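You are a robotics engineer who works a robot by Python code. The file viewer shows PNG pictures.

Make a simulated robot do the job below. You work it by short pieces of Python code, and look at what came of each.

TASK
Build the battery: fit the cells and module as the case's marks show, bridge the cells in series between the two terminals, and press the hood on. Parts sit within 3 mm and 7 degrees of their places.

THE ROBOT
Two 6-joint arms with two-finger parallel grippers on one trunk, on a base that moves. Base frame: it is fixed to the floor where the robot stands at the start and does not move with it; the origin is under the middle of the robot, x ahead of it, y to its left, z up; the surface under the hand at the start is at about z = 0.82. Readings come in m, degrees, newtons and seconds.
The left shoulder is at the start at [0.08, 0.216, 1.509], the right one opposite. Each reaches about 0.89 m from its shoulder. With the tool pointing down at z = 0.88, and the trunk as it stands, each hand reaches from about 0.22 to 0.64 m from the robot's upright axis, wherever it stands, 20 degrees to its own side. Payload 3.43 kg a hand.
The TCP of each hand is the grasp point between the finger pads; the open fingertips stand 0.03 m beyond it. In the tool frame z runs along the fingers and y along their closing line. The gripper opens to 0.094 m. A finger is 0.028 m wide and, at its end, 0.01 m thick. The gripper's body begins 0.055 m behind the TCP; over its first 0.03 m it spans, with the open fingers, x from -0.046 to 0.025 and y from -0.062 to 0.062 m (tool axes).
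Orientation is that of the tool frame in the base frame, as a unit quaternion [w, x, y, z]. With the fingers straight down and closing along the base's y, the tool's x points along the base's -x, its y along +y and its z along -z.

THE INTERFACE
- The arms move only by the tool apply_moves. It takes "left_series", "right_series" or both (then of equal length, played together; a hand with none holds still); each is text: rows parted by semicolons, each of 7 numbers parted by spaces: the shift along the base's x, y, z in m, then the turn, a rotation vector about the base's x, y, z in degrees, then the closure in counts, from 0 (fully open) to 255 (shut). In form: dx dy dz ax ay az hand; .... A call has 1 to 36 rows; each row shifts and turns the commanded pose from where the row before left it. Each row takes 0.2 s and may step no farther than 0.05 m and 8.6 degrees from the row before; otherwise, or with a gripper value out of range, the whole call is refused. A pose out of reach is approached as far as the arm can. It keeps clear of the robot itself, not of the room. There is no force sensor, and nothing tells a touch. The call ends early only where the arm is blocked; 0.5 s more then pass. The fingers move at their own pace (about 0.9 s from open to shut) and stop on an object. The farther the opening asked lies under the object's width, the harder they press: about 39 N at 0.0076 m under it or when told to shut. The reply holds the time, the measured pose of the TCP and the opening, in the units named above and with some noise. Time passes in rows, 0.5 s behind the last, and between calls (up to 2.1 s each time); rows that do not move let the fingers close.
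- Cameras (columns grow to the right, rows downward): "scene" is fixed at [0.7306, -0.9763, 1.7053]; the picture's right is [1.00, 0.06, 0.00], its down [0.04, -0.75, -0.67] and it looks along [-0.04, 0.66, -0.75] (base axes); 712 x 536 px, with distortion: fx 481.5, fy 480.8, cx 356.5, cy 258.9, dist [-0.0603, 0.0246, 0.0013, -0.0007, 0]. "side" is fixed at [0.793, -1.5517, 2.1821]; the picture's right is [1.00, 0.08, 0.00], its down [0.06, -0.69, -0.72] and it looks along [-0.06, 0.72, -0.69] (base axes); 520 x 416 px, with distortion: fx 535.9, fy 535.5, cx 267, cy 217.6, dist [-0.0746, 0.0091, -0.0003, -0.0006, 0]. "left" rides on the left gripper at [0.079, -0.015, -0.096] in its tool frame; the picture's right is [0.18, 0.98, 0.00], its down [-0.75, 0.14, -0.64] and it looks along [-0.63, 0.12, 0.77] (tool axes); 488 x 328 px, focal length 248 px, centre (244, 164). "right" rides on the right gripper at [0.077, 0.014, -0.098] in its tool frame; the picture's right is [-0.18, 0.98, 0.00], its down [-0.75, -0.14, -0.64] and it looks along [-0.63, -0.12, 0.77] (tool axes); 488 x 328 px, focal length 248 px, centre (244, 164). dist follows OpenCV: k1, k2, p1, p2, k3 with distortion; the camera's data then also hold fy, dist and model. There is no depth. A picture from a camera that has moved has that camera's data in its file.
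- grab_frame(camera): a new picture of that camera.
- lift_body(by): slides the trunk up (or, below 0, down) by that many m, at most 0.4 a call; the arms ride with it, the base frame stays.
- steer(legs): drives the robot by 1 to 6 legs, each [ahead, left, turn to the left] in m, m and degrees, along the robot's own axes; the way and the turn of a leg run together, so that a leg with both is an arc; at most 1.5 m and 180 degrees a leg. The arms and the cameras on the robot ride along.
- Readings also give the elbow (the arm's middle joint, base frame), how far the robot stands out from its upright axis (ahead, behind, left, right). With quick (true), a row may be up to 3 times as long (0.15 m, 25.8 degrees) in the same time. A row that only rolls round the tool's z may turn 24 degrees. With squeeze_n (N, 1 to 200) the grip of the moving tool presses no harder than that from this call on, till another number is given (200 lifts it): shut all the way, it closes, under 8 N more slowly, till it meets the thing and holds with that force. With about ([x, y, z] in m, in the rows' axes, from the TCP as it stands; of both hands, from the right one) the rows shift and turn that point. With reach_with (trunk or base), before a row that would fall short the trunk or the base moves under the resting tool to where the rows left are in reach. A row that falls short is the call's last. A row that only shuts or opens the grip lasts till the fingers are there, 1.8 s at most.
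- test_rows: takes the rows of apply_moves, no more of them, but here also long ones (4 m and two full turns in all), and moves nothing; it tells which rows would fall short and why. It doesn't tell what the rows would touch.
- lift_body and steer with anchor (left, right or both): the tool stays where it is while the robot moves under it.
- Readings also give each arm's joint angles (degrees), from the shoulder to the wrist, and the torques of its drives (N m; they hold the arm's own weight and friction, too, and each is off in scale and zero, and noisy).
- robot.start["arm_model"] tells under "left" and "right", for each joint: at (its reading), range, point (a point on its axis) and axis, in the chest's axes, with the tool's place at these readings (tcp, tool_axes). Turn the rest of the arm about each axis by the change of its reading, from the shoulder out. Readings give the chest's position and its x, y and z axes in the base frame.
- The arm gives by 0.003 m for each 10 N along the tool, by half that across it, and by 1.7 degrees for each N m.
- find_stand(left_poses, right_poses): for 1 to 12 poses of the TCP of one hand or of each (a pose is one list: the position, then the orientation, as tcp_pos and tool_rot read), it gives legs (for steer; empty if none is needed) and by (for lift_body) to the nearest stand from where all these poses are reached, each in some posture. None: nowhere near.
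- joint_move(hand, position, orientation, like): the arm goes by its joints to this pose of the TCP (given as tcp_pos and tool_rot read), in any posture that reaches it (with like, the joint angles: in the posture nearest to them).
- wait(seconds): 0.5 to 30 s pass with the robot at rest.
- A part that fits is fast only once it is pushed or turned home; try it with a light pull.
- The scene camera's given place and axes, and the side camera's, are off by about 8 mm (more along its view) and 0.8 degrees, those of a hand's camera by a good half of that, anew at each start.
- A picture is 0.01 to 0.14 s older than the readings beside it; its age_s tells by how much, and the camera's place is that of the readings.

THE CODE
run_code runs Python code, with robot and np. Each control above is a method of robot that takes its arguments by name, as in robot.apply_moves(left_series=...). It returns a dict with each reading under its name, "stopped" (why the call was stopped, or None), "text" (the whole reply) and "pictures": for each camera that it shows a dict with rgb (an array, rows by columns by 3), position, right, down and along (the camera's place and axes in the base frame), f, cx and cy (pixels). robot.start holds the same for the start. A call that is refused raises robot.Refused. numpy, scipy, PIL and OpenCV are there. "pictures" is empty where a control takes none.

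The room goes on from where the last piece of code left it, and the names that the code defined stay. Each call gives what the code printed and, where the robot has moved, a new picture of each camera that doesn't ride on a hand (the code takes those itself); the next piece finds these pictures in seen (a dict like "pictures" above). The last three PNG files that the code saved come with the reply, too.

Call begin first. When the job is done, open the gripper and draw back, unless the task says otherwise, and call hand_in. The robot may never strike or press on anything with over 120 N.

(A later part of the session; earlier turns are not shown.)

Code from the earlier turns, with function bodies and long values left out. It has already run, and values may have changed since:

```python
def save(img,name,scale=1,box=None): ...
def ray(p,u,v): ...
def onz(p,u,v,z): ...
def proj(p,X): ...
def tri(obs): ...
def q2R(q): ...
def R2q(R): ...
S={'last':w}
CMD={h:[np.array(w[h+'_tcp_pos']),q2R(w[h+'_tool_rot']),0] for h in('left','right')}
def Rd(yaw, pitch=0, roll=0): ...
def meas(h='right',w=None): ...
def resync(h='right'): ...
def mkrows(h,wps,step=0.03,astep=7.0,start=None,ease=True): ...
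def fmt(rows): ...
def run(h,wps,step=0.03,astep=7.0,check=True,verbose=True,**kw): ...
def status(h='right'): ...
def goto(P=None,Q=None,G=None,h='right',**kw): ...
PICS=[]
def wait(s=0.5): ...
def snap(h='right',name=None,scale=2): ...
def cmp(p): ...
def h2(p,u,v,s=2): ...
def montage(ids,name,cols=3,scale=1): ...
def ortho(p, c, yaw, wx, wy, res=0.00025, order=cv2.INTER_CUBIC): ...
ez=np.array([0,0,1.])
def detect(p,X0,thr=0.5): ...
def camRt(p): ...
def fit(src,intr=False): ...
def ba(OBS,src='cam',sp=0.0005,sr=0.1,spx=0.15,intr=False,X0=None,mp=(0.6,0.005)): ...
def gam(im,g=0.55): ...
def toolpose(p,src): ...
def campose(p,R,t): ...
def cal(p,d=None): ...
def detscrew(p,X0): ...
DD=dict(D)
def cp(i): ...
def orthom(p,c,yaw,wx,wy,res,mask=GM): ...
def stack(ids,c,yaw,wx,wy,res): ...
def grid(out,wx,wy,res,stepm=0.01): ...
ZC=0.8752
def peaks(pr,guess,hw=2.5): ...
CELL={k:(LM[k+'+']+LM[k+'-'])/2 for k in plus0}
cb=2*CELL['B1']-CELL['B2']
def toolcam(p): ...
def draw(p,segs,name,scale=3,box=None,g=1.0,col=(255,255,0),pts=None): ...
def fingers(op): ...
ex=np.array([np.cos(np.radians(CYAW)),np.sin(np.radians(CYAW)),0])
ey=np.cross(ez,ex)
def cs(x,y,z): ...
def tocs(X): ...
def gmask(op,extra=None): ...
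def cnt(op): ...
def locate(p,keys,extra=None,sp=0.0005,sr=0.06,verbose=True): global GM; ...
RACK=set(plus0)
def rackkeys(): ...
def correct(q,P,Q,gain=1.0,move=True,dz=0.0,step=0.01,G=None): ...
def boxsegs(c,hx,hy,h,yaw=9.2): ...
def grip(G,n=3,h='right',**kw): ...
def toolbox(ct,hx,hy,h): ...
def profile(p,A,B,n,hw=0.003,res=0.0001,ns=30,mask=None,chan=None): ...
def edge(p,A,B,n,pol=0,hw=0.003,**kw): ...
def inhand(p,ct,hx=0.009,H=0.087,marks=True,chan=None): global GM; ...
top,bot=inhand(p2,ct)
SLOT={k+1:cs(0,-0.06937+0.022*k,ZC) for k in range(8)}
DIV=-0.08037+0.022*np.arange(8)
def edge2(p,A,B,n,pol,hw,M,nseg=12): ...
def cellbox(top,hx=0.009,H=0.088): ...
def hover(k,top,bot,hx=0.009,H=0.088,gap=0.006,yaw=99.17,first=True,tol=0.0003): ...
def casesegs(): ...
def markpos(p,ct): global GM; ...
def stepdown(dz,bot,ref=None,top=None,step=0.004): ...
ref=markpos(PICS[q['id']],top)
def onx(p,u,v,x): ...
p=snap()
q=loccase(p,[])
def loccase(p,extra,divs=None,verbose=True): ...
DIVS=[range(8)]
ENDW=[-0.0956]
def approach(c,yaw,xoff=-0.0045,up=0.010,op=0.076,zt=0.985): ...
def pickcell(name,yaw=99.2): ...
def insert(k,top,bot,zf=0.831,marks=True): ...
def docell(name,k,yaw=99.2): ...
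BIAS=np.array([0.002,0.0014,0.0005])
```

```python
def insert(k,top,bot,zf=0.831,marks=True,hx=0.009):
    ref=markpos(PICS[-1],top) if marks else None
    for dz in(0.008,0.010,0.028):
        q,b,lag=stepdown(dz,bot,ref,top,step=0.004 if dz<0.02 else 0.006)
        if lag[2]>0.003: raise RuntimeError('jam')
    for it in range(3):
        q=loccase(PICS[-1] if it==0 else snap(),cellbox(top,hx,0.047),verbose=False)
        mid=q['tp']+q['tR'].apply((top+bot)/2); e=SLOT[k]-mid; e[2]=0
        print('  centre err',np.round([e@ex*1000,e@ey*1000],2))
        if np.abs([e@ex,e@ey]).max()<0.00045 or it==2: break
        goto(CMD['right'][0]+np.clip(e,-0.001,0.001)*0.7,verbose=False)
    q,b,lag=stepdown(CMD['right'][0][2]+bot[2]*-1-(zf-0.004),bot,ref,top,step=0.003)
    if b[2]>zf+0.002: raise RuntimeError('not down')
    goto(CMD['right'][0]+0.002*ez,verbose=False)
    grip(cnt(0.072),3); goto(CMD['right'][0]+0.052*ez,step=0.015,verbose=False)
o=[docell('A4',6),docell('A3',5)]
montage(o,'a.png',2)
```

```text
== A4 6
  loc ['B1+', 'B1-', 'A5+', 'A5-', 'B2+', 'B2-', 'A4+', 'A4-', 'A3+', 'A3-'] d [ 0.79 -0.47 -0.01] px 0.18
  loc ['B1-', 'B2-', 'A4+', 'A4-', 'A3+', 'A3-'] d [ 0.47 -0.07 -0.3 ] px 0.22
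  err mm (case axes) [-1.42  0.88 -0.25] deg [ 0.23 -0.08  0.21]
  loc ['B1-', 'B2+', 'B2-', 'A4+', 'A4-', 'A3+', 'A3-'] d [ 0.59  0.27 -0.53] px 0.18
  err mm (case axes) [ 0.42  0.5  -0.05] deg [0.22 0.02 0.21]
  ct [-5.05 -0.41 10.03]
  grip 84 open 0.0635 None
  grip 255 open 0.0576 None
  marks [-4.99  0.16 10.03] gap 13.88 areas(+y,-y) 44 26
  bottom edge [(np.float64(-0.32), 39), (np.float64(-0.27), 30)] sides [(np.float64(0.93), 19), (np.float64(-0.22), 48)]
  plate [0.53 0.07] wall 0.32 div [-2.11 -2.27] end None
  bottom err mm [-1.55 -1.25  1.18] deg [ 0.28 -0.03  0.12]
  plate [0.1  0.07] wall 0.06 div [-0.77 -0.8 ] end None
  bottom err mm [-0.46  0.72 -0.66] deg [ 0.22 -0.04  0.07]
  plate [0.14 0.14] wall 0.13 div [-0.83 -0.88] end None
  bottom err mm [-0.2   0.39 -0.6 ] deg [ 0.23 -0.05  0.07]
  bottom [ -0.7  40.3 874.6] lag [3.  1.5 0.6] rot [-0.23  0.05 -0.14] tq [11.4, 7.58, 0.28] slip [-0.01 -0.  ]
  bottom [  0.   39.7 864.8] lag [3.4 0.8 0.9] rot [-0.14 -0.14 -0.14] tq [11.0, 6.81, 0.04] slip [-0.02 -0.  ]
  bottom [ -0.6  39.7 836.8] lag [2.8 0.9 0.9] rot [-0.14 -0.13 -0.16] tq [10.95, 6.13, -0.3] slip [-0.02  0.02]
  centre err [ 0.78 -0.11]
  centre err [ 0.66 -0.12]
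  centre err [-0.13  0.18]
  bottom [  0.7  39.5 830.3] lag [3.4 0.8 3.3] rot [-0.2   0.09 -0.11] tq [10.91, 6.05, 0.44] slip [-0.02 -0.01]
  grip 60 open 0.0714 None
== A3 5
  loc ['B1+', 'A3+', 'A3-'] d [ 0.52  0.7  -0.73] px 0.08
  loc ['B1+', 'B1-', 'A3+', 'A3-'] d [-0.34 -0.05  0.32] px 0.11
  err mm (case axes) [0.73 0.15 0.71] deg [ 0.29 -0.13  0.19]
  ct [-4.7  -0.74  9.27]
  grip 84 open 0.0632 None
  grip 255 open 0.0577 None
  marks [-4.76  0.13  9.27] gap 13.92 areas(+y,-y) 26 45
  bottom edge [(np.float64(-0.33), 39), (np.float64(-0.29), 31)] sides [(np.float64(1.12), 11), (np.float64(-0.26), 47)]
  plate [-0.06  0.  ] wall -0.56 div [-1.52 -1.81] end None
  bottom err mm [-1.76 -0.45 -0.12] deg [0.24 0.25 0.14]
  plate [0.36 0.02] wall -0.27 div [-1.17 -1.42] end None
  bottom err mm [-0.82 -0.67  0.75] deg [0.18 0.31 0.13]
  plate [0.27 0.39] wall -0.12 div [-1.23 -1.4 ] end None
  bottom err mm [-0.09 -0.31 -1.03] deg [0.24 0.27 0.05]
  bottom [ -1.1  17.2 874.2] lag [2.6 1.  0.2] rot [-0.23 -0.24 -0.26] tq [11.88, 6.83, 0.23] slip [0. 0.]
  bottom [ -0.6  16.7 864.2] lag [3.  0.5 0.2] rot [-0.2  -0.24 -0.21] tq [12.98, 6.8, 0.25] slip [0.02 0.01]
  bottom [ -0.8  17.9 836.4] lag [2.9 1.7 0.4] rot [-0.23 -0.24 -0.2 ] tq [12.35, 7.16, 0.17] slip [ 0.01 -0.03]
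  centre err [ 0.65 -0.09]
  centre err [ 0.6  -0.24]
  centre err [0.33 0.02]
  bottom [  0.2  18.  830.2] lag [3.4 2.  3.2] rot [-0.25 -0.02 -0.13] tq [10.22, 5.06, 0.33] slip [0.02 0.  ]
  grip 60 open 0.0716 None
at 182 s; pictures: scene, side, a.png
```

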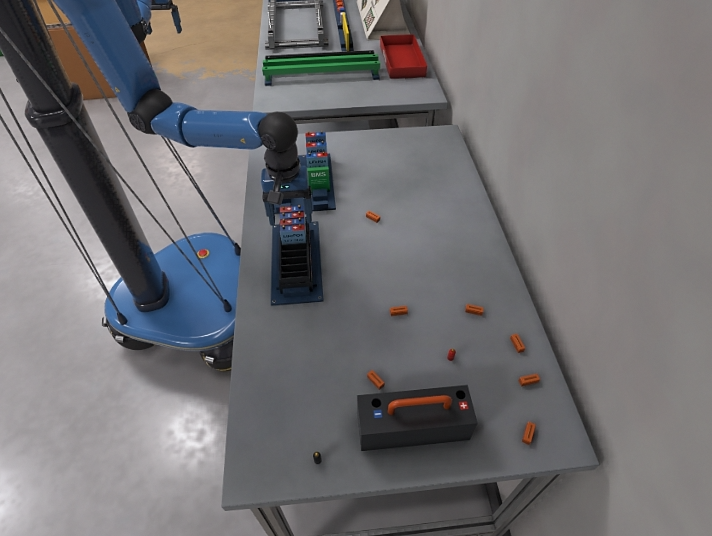

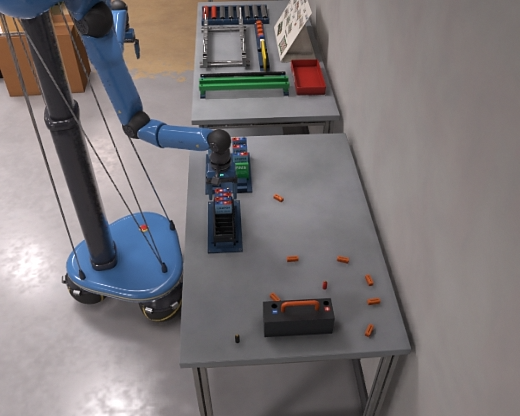

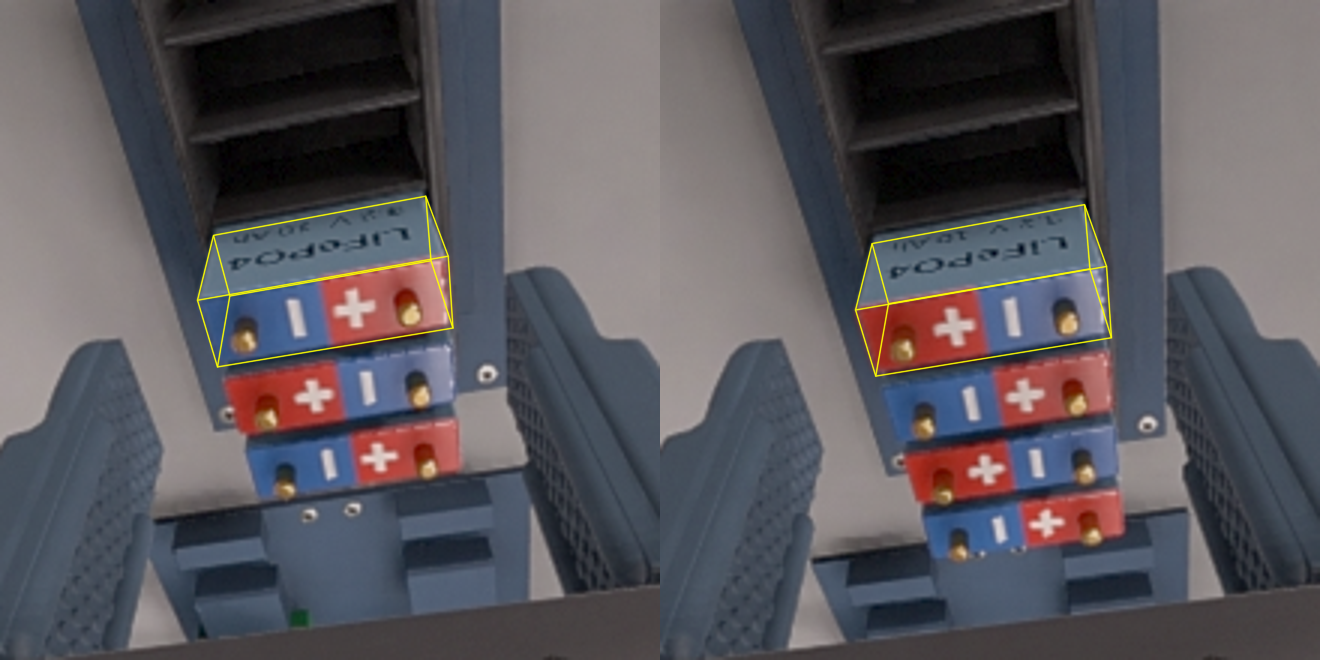

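```python
COFF=[0.0003*ex+0.001*ey]
def loccase(p,extra,divs=None,verbose=True):
    divs=DIVS[0] if divs is None else divs
    M=gmask(p['opening'],extra); d=np.r_[COFF[0],0,0,0]; q=cal(p,d)
    for it in range(2):
        ox=[]
        for s_,x0 in((-1,-0.0594),(1,0.0604)):
            t,a_=edge2(q,cs(x0,-0.125,0.8245),cs(x0,0.125,0.8245),ex*s_,1,0.004,M)
            if t is not None and a_>12: ox.append(t*s_)
        tw,a_=edge2(q,cs(-0.03025,-0.094,ZC),cs(-0.03025,DIV[max(list(divs)+[0])],ZC),-ex,1,0.0025,M,nseg=len(list(divs))+1)
        oy=[]
        for k in divs:
            t,a_=edge(q,cs(-0.022,DIV[k]+0.00125,ZC),cs(0.022,DIV[k]+0.00125,ZC),ey,-1,hw=0.003,mask=M)
            if t is not None and a_>5: oy.append(t)
        t,a_=edge(q,cs(-0.022,ENDW[0],ZC),cs(0.022,ENDW[0],ZC),ey,-1,hw=0.0025,mask=M)
        te=t if (t is not None and a_>5) else None
        if it==0 and verbose: print('  plate',np.round(np.array(ox)*1000,2),'wall',None if tw is None else round(-tw*1000,2),'div',np.round(np.array(oy)*1000,2),'end',None if te is None else round(te*1000,2))
        if te is not None and len(oy)<2: oy.append(te)
        dx=np.mean(ox)-0.0003 if ox else 0
        if tw is not None and abs(-tw-dx)<0.001: dx=-tw
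        d[:3]-=dx*ex+(np.median(oy) if oy else 0)*ey; q=cal(p,d)
    DD[p['id']]=d
    return q
BIAS=np.array([0.0028,0.0016,0.0005])
o=[docell('A5',4),docell('B1',3)]
montage(o,'a.png',2)
```

```text
== A5 4
  loc ['A5+', 'A5-', 'B2+', 'B2-', 'B3+', 'B3-'] d [ 0.08 -0.5  -0.22] px 0.22
  loc ['A5+', 'A5-', 'B2+', 'B3+', 'B3-'] d [-0.3   0.46 -0.3 ] px 0.57
  err mm (case axes) [ 0.25 -0.52  1.2 ] deg [0.19 0.1  0.19]
  ct [-4.01 -0.23  8.78]
  grip 84 open 0.0637 None
  grip 255 open 0.0574 None
  marks [-3.75  0.15  8.78] gap 13.92 areas(+y,-y) 44 26
  bottom edge [(np.float64(-0.38), 42), (np.float64(-0.38), 37)] sides [(np.float64(1.16), 30), (np.float64(-0.08), 46)]
  plate [0.08 0.1 ] wall -0.39 div [0.41 0.33] end None
  bottom err mm [-0.04 -0.39  1.76] deg [0.22 0.08 0.06]
  bottom [  0.3  -4.4 873.4] lag [ 3.   0.4 -0.3] rot [-0.17 -0.08 -0.16] tq [13.43, 6.91, 0.25] slip [0.01 0.01]
  bottom [  0.7  -3.7 863.8] lag [3.3 1.2 0.1] rot [-0.23 -0.1  -0.1 ] tq [12.2, 7.44, 0.23] slip [ 0.01 -0.01]
  bottom [  0.5  -4.3 835.8] lag [3.2 0.7 0.1] rot [-0.26 -0.07 -0.05] tq [13.6, 7.36, 0.12] slip [0.01 0.  ]
  centre err [-0.87 -0.23]
  centre err [-0.16 -0.42]
  bottom [  0.1  -3.8 830.5] lag [3.3 1.3 3.5] rot [-0.27 -0.16 -0.09] tq [9.83, 5.15, 0.05] slip [-0.01  0.  ]
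  grip 60 open 0.0715 None
== B1 3
  loc ['B1+', 'B1-', 'B2+', 'B2-'] d [ 0.69 -0.28  0.02] px 0.09
  loc ['B1+', 'B1-'] d [ 0.51 -0.52 -0.47] px 0.04
  err mm (case axes) [-0.6  -0.37 -0.99] deg [0.33 0.09 0.1 ]
  ct [-4.19  0.61 10.96]
  grip 84 open 0.0632 None
  grip 255 open 0.0575 None
  marks [-3.89  0.09 10.96] gap 13.88 areas(+y,-y) 25 45
  bottom edge [(np.float64(-0.3), 58), (np.float64(-0.27), 58)] sides [(np.float64(1.15), 33), (np.float64(-0.01), 49)]
  plate [-0.36 -0.3 ] wall -0.74 div [-0.05 -0.18] end None
  bottom err mm [-0.4   1.15  0.19] deg [ 0.3  -0.01  0.12]
  plate [-0.13 -0.44] wall -0.56 div [1.38 0.83] end None
  bottom err mm [ 0.14 -0.3   0.04] deg [0.3  0.04 0.07]
  bottom [  0.6 -25.1 874. ] lag [3.7 1.  0.2] rot [-0.3  -0.06 -0.07] tq [13.03, 7.14, 0.18] slip [-0.01 -0.  ]
  bottom [  0.2 -25.8 863.7] lag [ 3.3  0.3 -0.1] rot [-0.31 -0.05 -0.09] tq [12.89, 7.53, 0.19] slip [-0.01 -0.  ]
  bottom [ -0.4 -26.7 835.8] lag [ 2.6 -0.2  0.1] rot [-0.49 -0.12 -0.1 ] tq [12.28, 7.28, -0.05] slip [ 0.01 -0.  ]
  centre err [-0.75 -1.23]
  centre err [-0.07 -0.83]
  centre err [-0.39 -0.83]
  bottom [  0.2 -25.5 831.1] lag [3.6 1.4 4.1] rot [-0.   -0.16 -0.09] tq [11.8, 5.32, 0.3] slip [-0.01 -0.01]
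  grip 60 open 0.0713 None
at 225 s; pictures: scene, side, a.png
```

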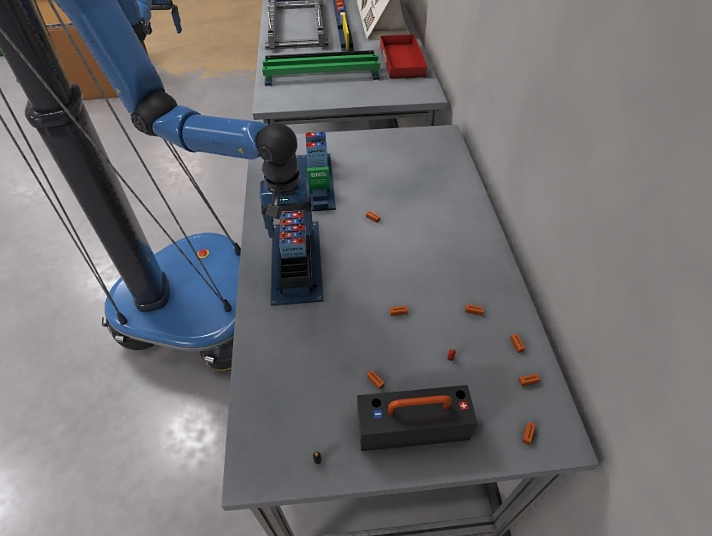

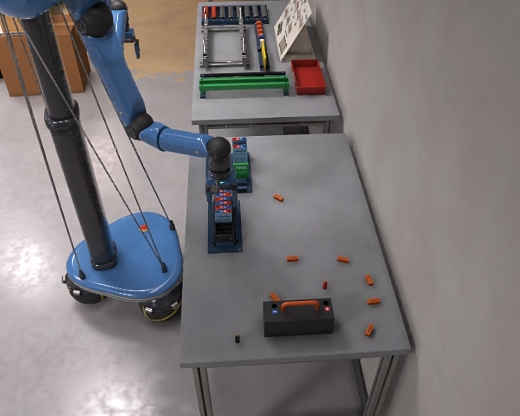

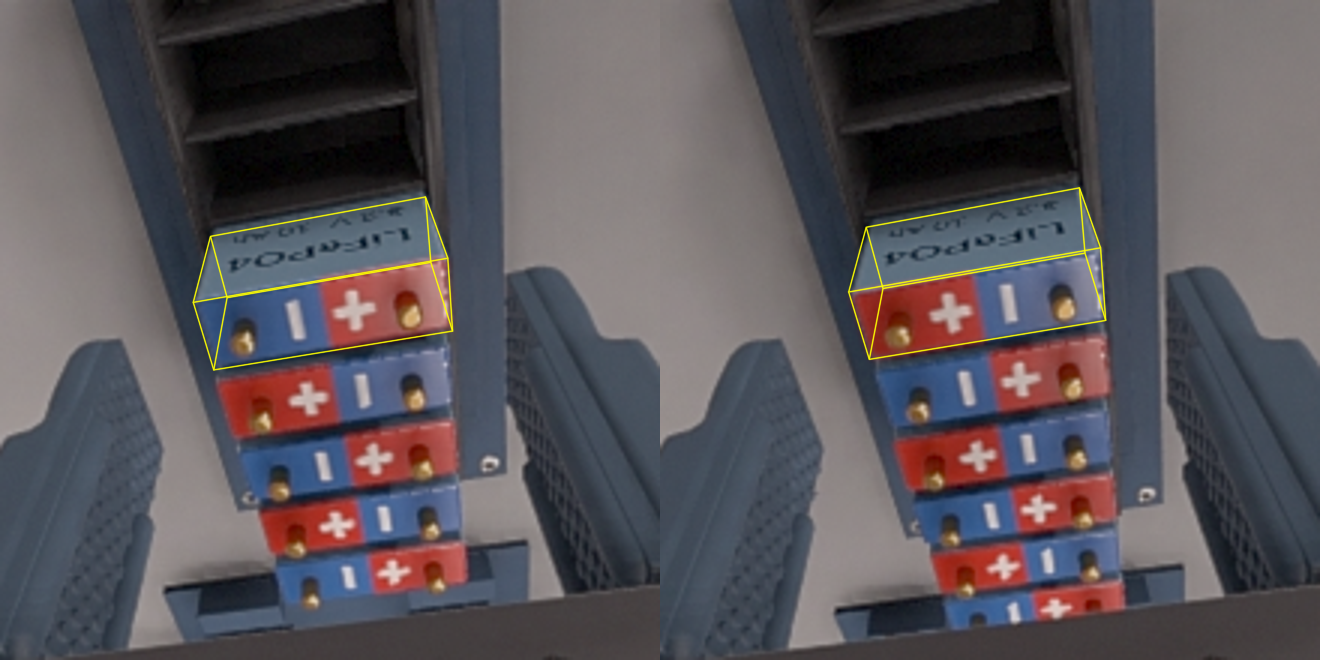

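```python
o=[docell('B2',2)]
montage(o,'a.png',1)
o.append(docell('B3',1,yaw=-80.8))
montage(o,'a.png',2)
```

```text
== B2 2
  loc ['B2+', 'B2-', 'B3+', 'B3-'] d [-0.46 -0.2  -0.03] px 0.08
  loc ['B2+', 'B2-'] d [0.65 0.13 0.06] px 0.07
  err mm (case axes) [-0.    0.09 -0.28] deg [0.02 0.06 0.12]
  ct [-4.59  0.02 10.28]
  grip 84 open 0.0634 None
  grip 255 open 0.0576 None
  marks [-4.22  0.11 10.28] gap 13.93 areas(+y,-y) 43 26
  bottom edge [(np.float64(0.12), 44), (np.float64(0.15), 38)] sides [(np.float64(0.63), 37), (np.float64(0.01), 53)]
  plate [0.55 0.59] wall 0.07 div [-0.11] end -0.09
  bottom err mm [ 0.39 -1.77  1.06] deg [-0.    0.06  0.1 ]
  plate [0.43 0.51] wall 0.03 div [0.13] end 0.16
  bottom err mm [ 0.07 -0.39 -0.16] deg [0.02 0.05 0.1 ]
  bottom [  0.8 -48.3 873.9] lag [ 3.2  1.6 -0.4] rot [ 0.02 -0.08 -0.11] tq [13.47, 7.52, 0.17] slip [0.01 0.01]
  bottom [  0.6 -48.3 864. ] lag [ 3.   1.5 -0.2] rot [ 0.07 -0.03 -0.12] tq [14.62, 7.63, 0.26] slip [ 0.01 -0.  ]
  bottom [ -0.1 -48.  835.3] lag [ 2.3  1.9 -0.9] rot [ 0.   -0.04 -0.05] tq [14.56, 7.11, 0.06] slip [0.03 0.01]
  centre err [-0.73 -0.32]
  centre err [-0.12 -0.17]
  bottom [ -0.4 -48.7 830.3] lag [2.6 1.5 3.3] rot [-0.04 -0.01 -0.06] tq [11.6, 5.26, 0.43] slip [-0.01 -0.  ]
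  grip 60 open 0.0728 None
== B3 1
  loc ['B3+', 'B3-'] d [-0.77 -0.57  0.25] px 0.26
  loc ['B3+', 'B3-'] d [ 0.06 -0.82  0.58] px 0.06
  err mm (case axes) [ 0.42  0.04 -0.99] deg [-0.2  -0.36 -0.02]
  ct [-4.51  0.48 10.97]
  grip 84 open 0.0633 None
  grip 255 open 0.0576 None
  marks [-5.32  0.07 10.97] gap 13.85 areas(+y,-y) 25 45
  bottom edge [(np.float64(-0.36), 44), (np.float64(-0.49), 33)] sides [(np.float64(1.17), 38), (np.float64(0.19), 57)]
  plate [0.98 1.3 ] wall 0.7 div [] end 1.17
  bottom err mm [-0.79  0.05 -0.37] deg [0.13 0.16 0.23]
  plate [1.   1.34] wall 0.69 div [] end 1.2
  bottom err mm [-0.73  0.14 -0.38] deg [0.13 0.16 0.24]
  plate [1.39 0.97] wall 0.9 div [] end -0.13
  bottom err mm [ 0.09 -1.28  1.21] deg [0.16 0.18 0.22]
  plate [ 0.02 -0.11] wall -0.32 div [] end -0.08
  bottom err mm [-0.22 -0.07  0.62] deg [0.13 0.09 0.17]
  bottom [  0.4 -70.  873.6] lag [ 4.1  1.5 -0.3] rot [-0.05 -0.13 -0.22] tq [14.86, 7.56, 0.15] slip [ 0.   -0.01]
  bottom [  0.1 -69.8 865.1] lag [3.7 1.7 1.2] rot [-0.03 -0.18 -0.26] tq [15.28, 6.85, 0.16] slip [-0.01 -0.01]
  bottom [  0.6 -70.5 836.7] lag [4.  1.1 0.7] rot [-0.06 -0.3  -0.13] tq [14.27, 6.41, -0.35] slip [-0.01 -0.04]
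  centre err [ 0.05 -0.19]
  bottom [  0.6 -69.7 830.2] lag [4.  2.  3.2] rot [-0.13 -0.31 -0.14] tq [11.86, 5.07, 0.25] slip [ 0.01 -0.06]
  grip 60 open 0.0717 None
at 275 s; pictures: scene, side, a.png
```

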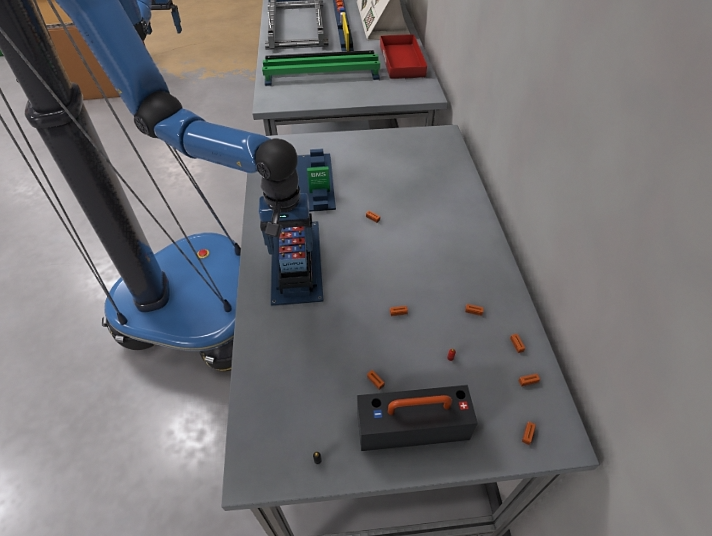

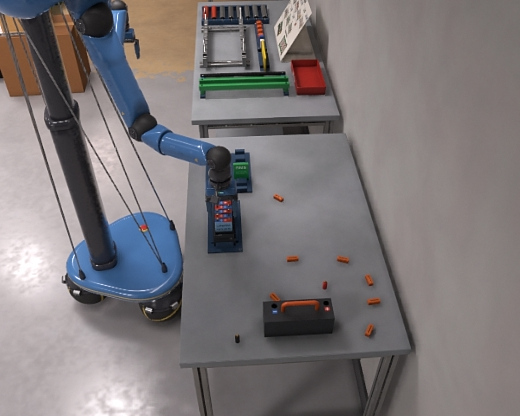

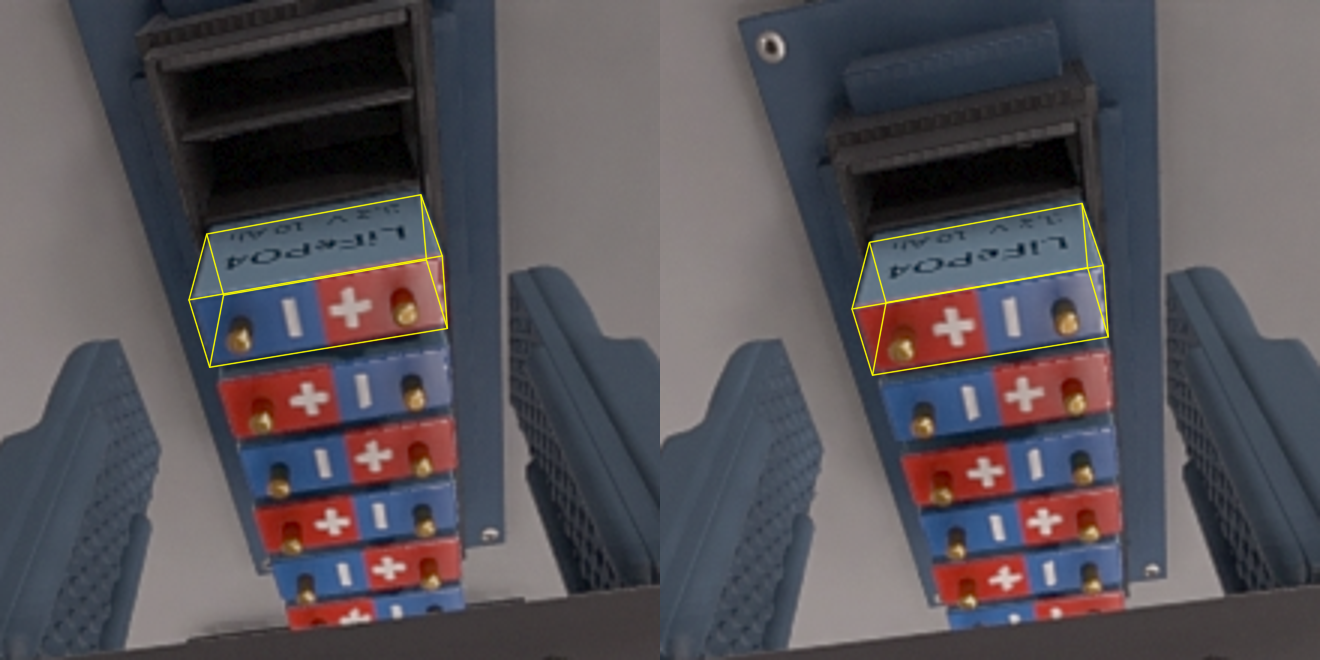

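```python
cbm=np.array([cb[0],cb[1],0.905])-0.0004*ex
q,P,Q=approach(cbm,99.2,xoff=-0.007,up=0.010)
ct=q['tR'].inv().apply(cbm-q['tp']); print(ct)
draw(q,boxsegs(cbm,.029,.006,.079),'a.png',5,(140,0,360,200),g=0.7)
```

```text
no landmarks
no landmarks
  err mm (case axes) [ 0.    1.11 -0.86] deg [0.12 0.23 0.26]
no landmarks
  err mm (case axes) [-0.58 -0.23 -0.27] deg [0.11 0.25 0.23]
[-0.0068  0.0006  0.0103]
at 280 s; pictures: scene, side, a.png
```

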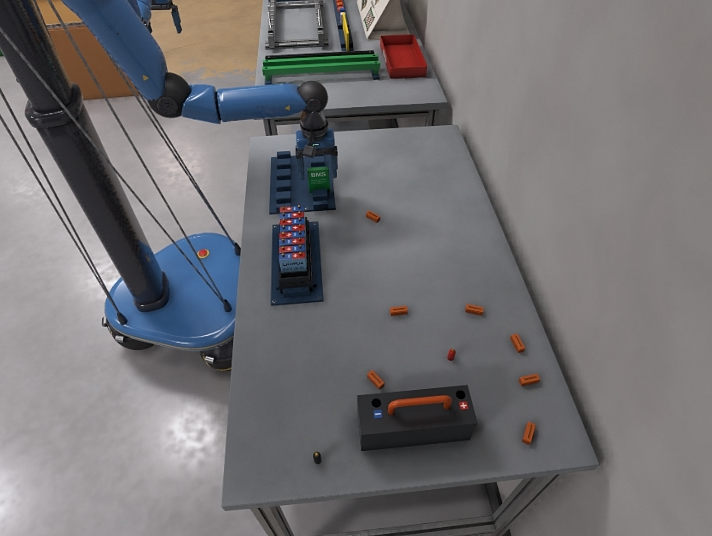

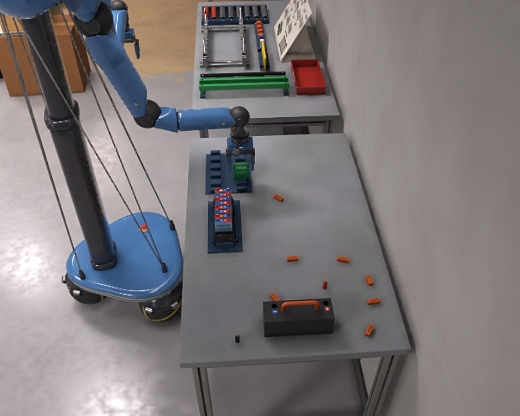

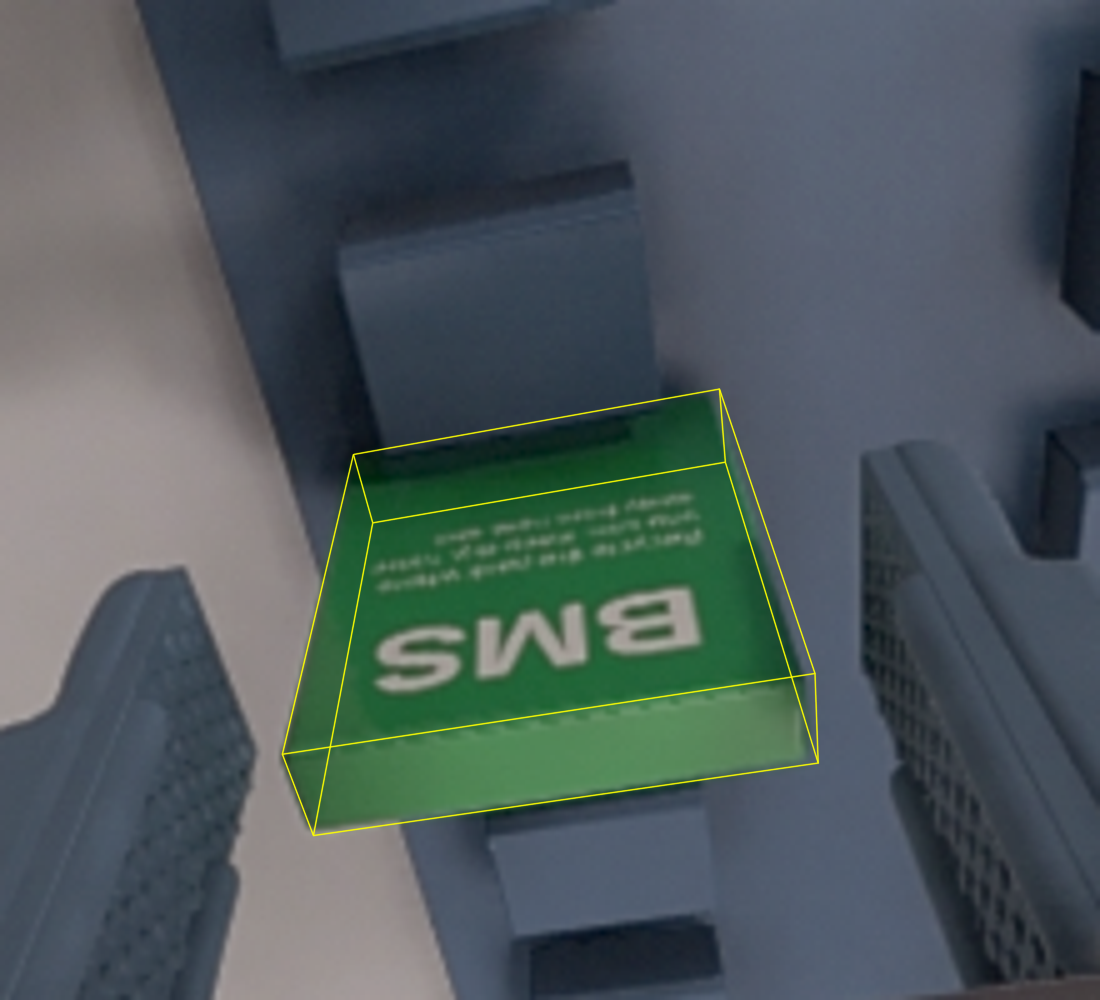

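```python
grip(cnt(0.063),1); grip(255,3,squeeze_n=35)
c0=CMD['right'][0]
run('right',[(c0+0.03*ez,None,None)],step=0.01,verbose=False); goto([c0[0],c0[1],1.035],verbose=False)
Q=Rd(99.17); P=SLOT[0]+0.007*ez-Q.apply([ct[0],0,ct[2]+0.079])
BIAS=np.array([0.0035,0.0022,0.0005])
goto([0.60,-0.12,1.035],verbose=False)
p=snap()
top,bot=inhand(p,ct,hx=0.006,H=0.079,marks=False,chan=[-0.5,1,-0.5]); print(top,bot)
top,bot=inhand(p,ct,hx=0.006,H=0.079,marks=False); print(top,bot)
draw(toolcam(p),toolbox(top,.006,.029,.079),'a.png',6,(160,40,340,200),g=0.7)
goto([P[0]-BIAS[0]+0.001*0.16,P[1]-BIAS[1]-0.001,1.035],Q,verbose=False)
DIVS[0]=range(0)
goto(SLOT[0]+0.008*ez-Q.apply(bot)-BIAS-COFF[0],step=0.015,verbose=False)
q=hover(0,top,bot,hx=0.006,H=0.08,gap=0.007,first=False,tol=0.0004)
draw(q,casesegs(),'b.png',6,(160,0,340,200),g=0.6)
```

```text
grip 84 open 0.0634 None
  grip 255 open 0.0568 None
  bottom edge [(np.float64(-0.36), 28), (np.float64(-0.3), 31)] sides [(np.float64(1.14), 26), (np.float64(-0.17), 38)]
[-0.0068  0.0002  0.0103] [-0.0071  0.0002  0.0893]
  bottom edge [(np.float64(-0.27), 42), (np.float64(-0.26), 32)] sides [(np.float64(0.97), 43), (np.float64(-0.27), 57)]
[-0.0068  0.0002  0.0103] [-0.0071  0.0002  0.0893]
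  plate [0.81 0.97] wall None div [] end None
  bottom err mm [-0.55  0.58 -0.67] deg [0.14 0.24 0.24]
  plate [0.34 0.49] wall None div [] end None
  bottom err mm [ 0.08 -0.1   0.53] deg [0.17 0.14 0.23]
at 291 s; pictures: scene, side, a.png, b.png
```

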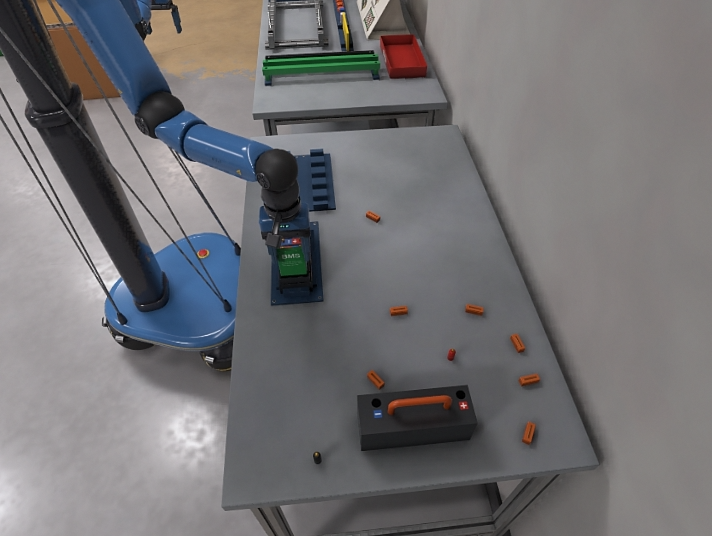

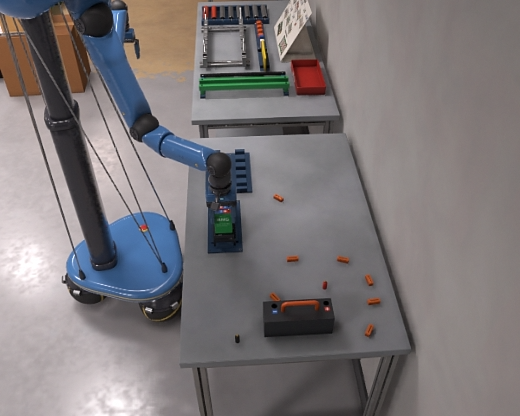

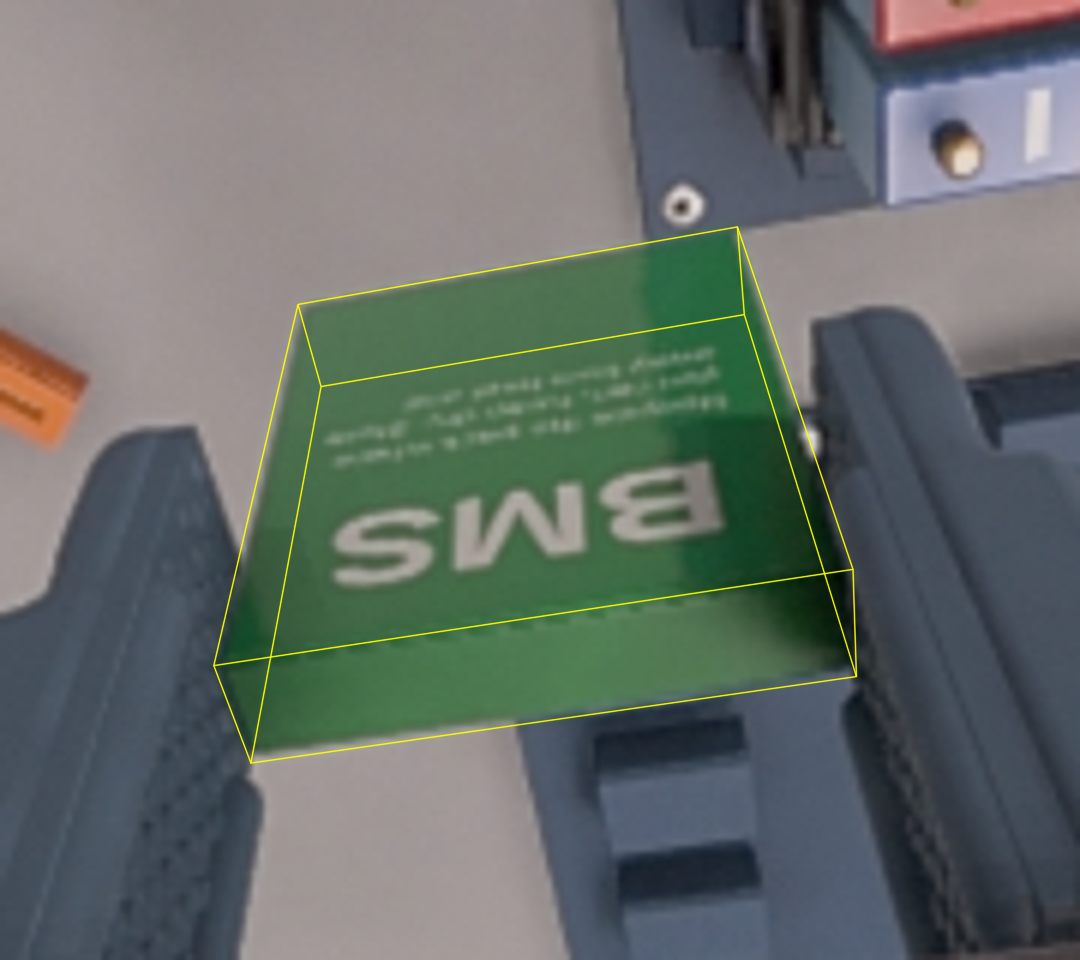

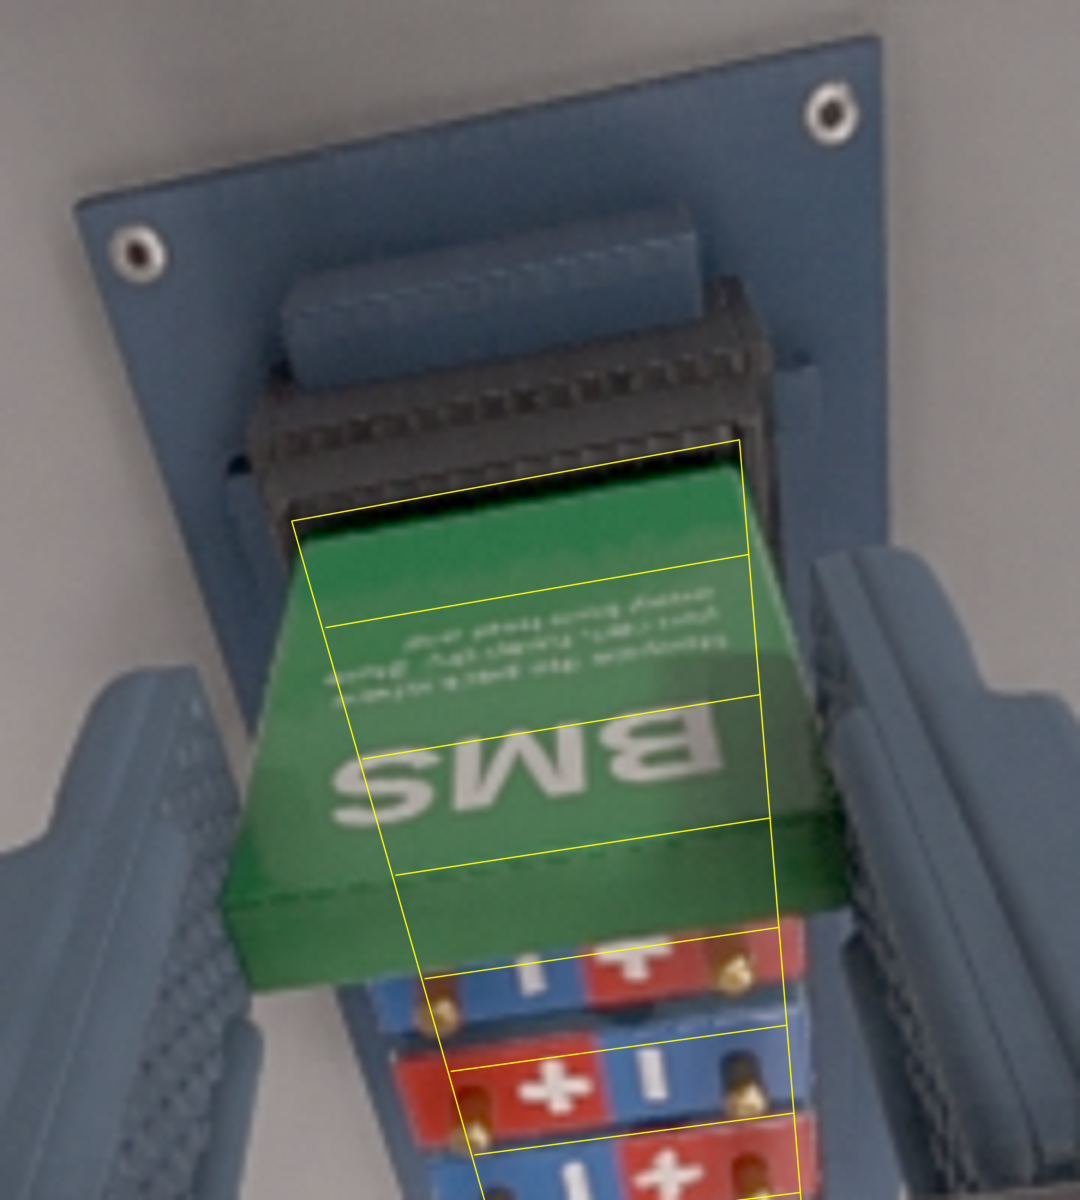

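```python
t,a_=edge(q,cs(-0.022,ENDW[0],ZC),cs(0.022,ENDW[0],ZC),ey,-1,hw=0.002); print(t,a_)
if t is not None and abs(t)>0.0003: goto(CMD['right'][0]+0.7*t*ey,verbose=False)
for dz in(0.007,0.010,0.028):
    q,b,lag=stepdown(dz,bot,step=0.004 if dz<0.02 else 0.006)
    if lag[2]>0.003: raise RuntimeError('jam')
q,b,lag=stepdown(CMD['right'][0][2]-bot[2]-(0.831-0.006),bot,step=0.003)
p=snap(name='a.png')
```

```text
0.00017694235123038674 17.63744
  bottom [  0.4 -89.4 875.2] lag [ 4.4  1.5 -0.2] rot [-0.2  -0.19 -0.27] tq [15.28, 6.62, 0.23] slip 
  bottom [ -0.3 -89.1 865.1] lag [ 3.6  1.5 -0.3] rot [ 0.03 -0.25 -0.21] tq [15.94, 6.57, 0.51] slip 
  bottom [ -0.6 -88.6 837.5] lag [3.3 1.8 0.1] rot [ 0.13 -0.2  -0.19] tq [15.87, 6.92, 0.61] slip 
  bottom [ -0.4 -88.2 829.6] lag [3.6 2.4 4.6] rot [ 0.02 -0.21 -0.2 ] tq [11.28, 4.42, 0.78] slip
at 296 s; pictures: scene, side, a.png
```

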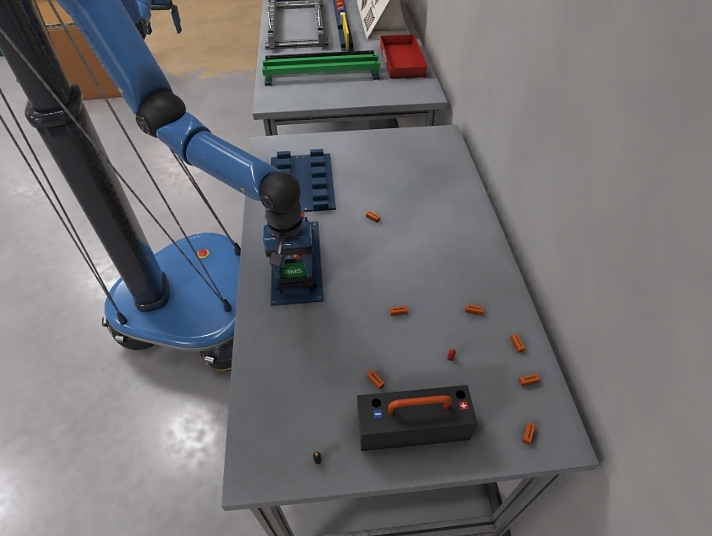

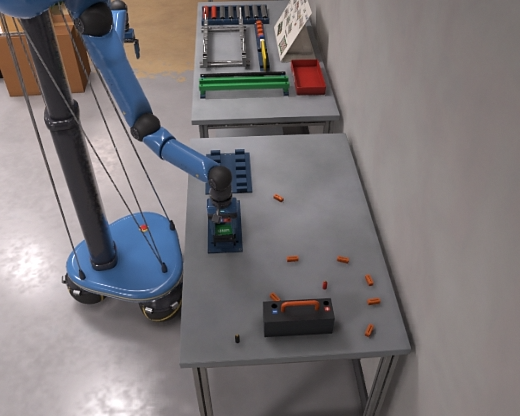

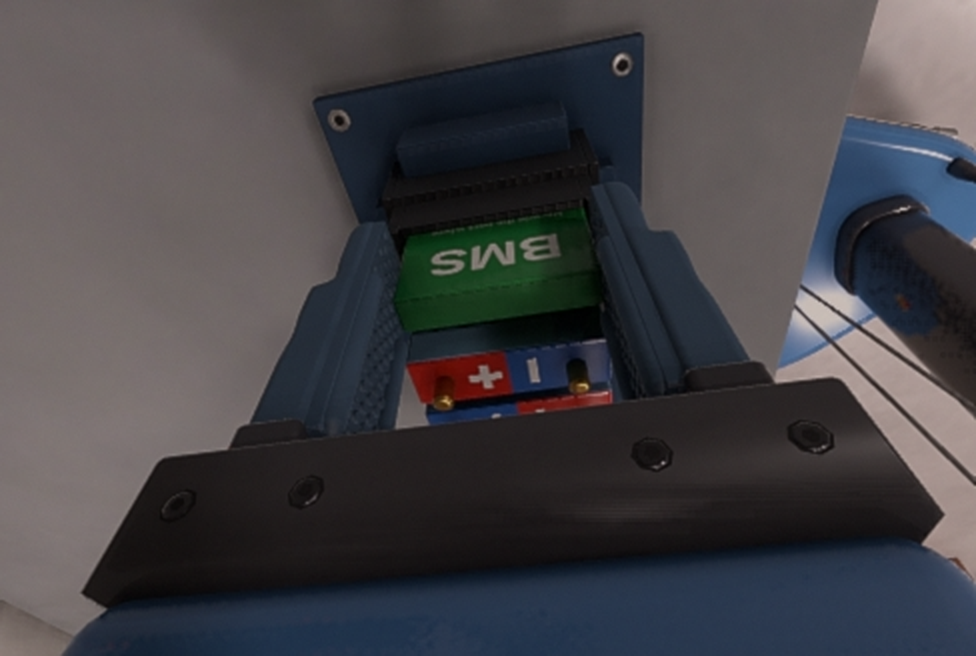

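```python
goto(CMD['right'][0]+0.0035*ez,verbose=False)
grip(cnt(0.072),3); goto(CMD['right'][0]+0.06*ez,step=0.015,verbose=False)
SV=[]
views=[([0.55,-0.26,0.99],Rd(99,10)),([0.535,-0.16,0.99],Rd(99,15)),([0.50,-0.2,0.99],Rd(9,10)),([0.49,-0.15,0.98],Rd(9,0)),([0.51,-0.25,0.98],Rd(9,0)),([0.53,-0.15,0.99],Rd(-81,10)),([0.545,-0.24,0.99],Rd(-81,15))]
for P,Q in views:
    try:
        goto(P,Q,0,verbose=False); p=snap(); SV.append(p['id'])
    except RuntimeError as e: print('skip',P,str(e)[:200])
montage([gam(PICS[i]['rgb'],0.7) for i in SV],'a.png')
BV=[]
for P,Q in [([0.66,-0.05,0.98],Rd(-40)),([0.68,-0.04,0.91],Rd(-40)),([0.68,-0.04,0.89],Rd(0,-20))]:
    try:
        goto(P,Q,0,verbose=False); p=snap(); BV.append(p['id'])
    except RuntimeError as e: print('skip',P,str(e)[:400])
montage([PICS[i]['rgb'] for i in BV],'b.png')
```

```text
grip 60 open 0.072 None
at 318 s; pictures: scene, side, a.png, b.png
```

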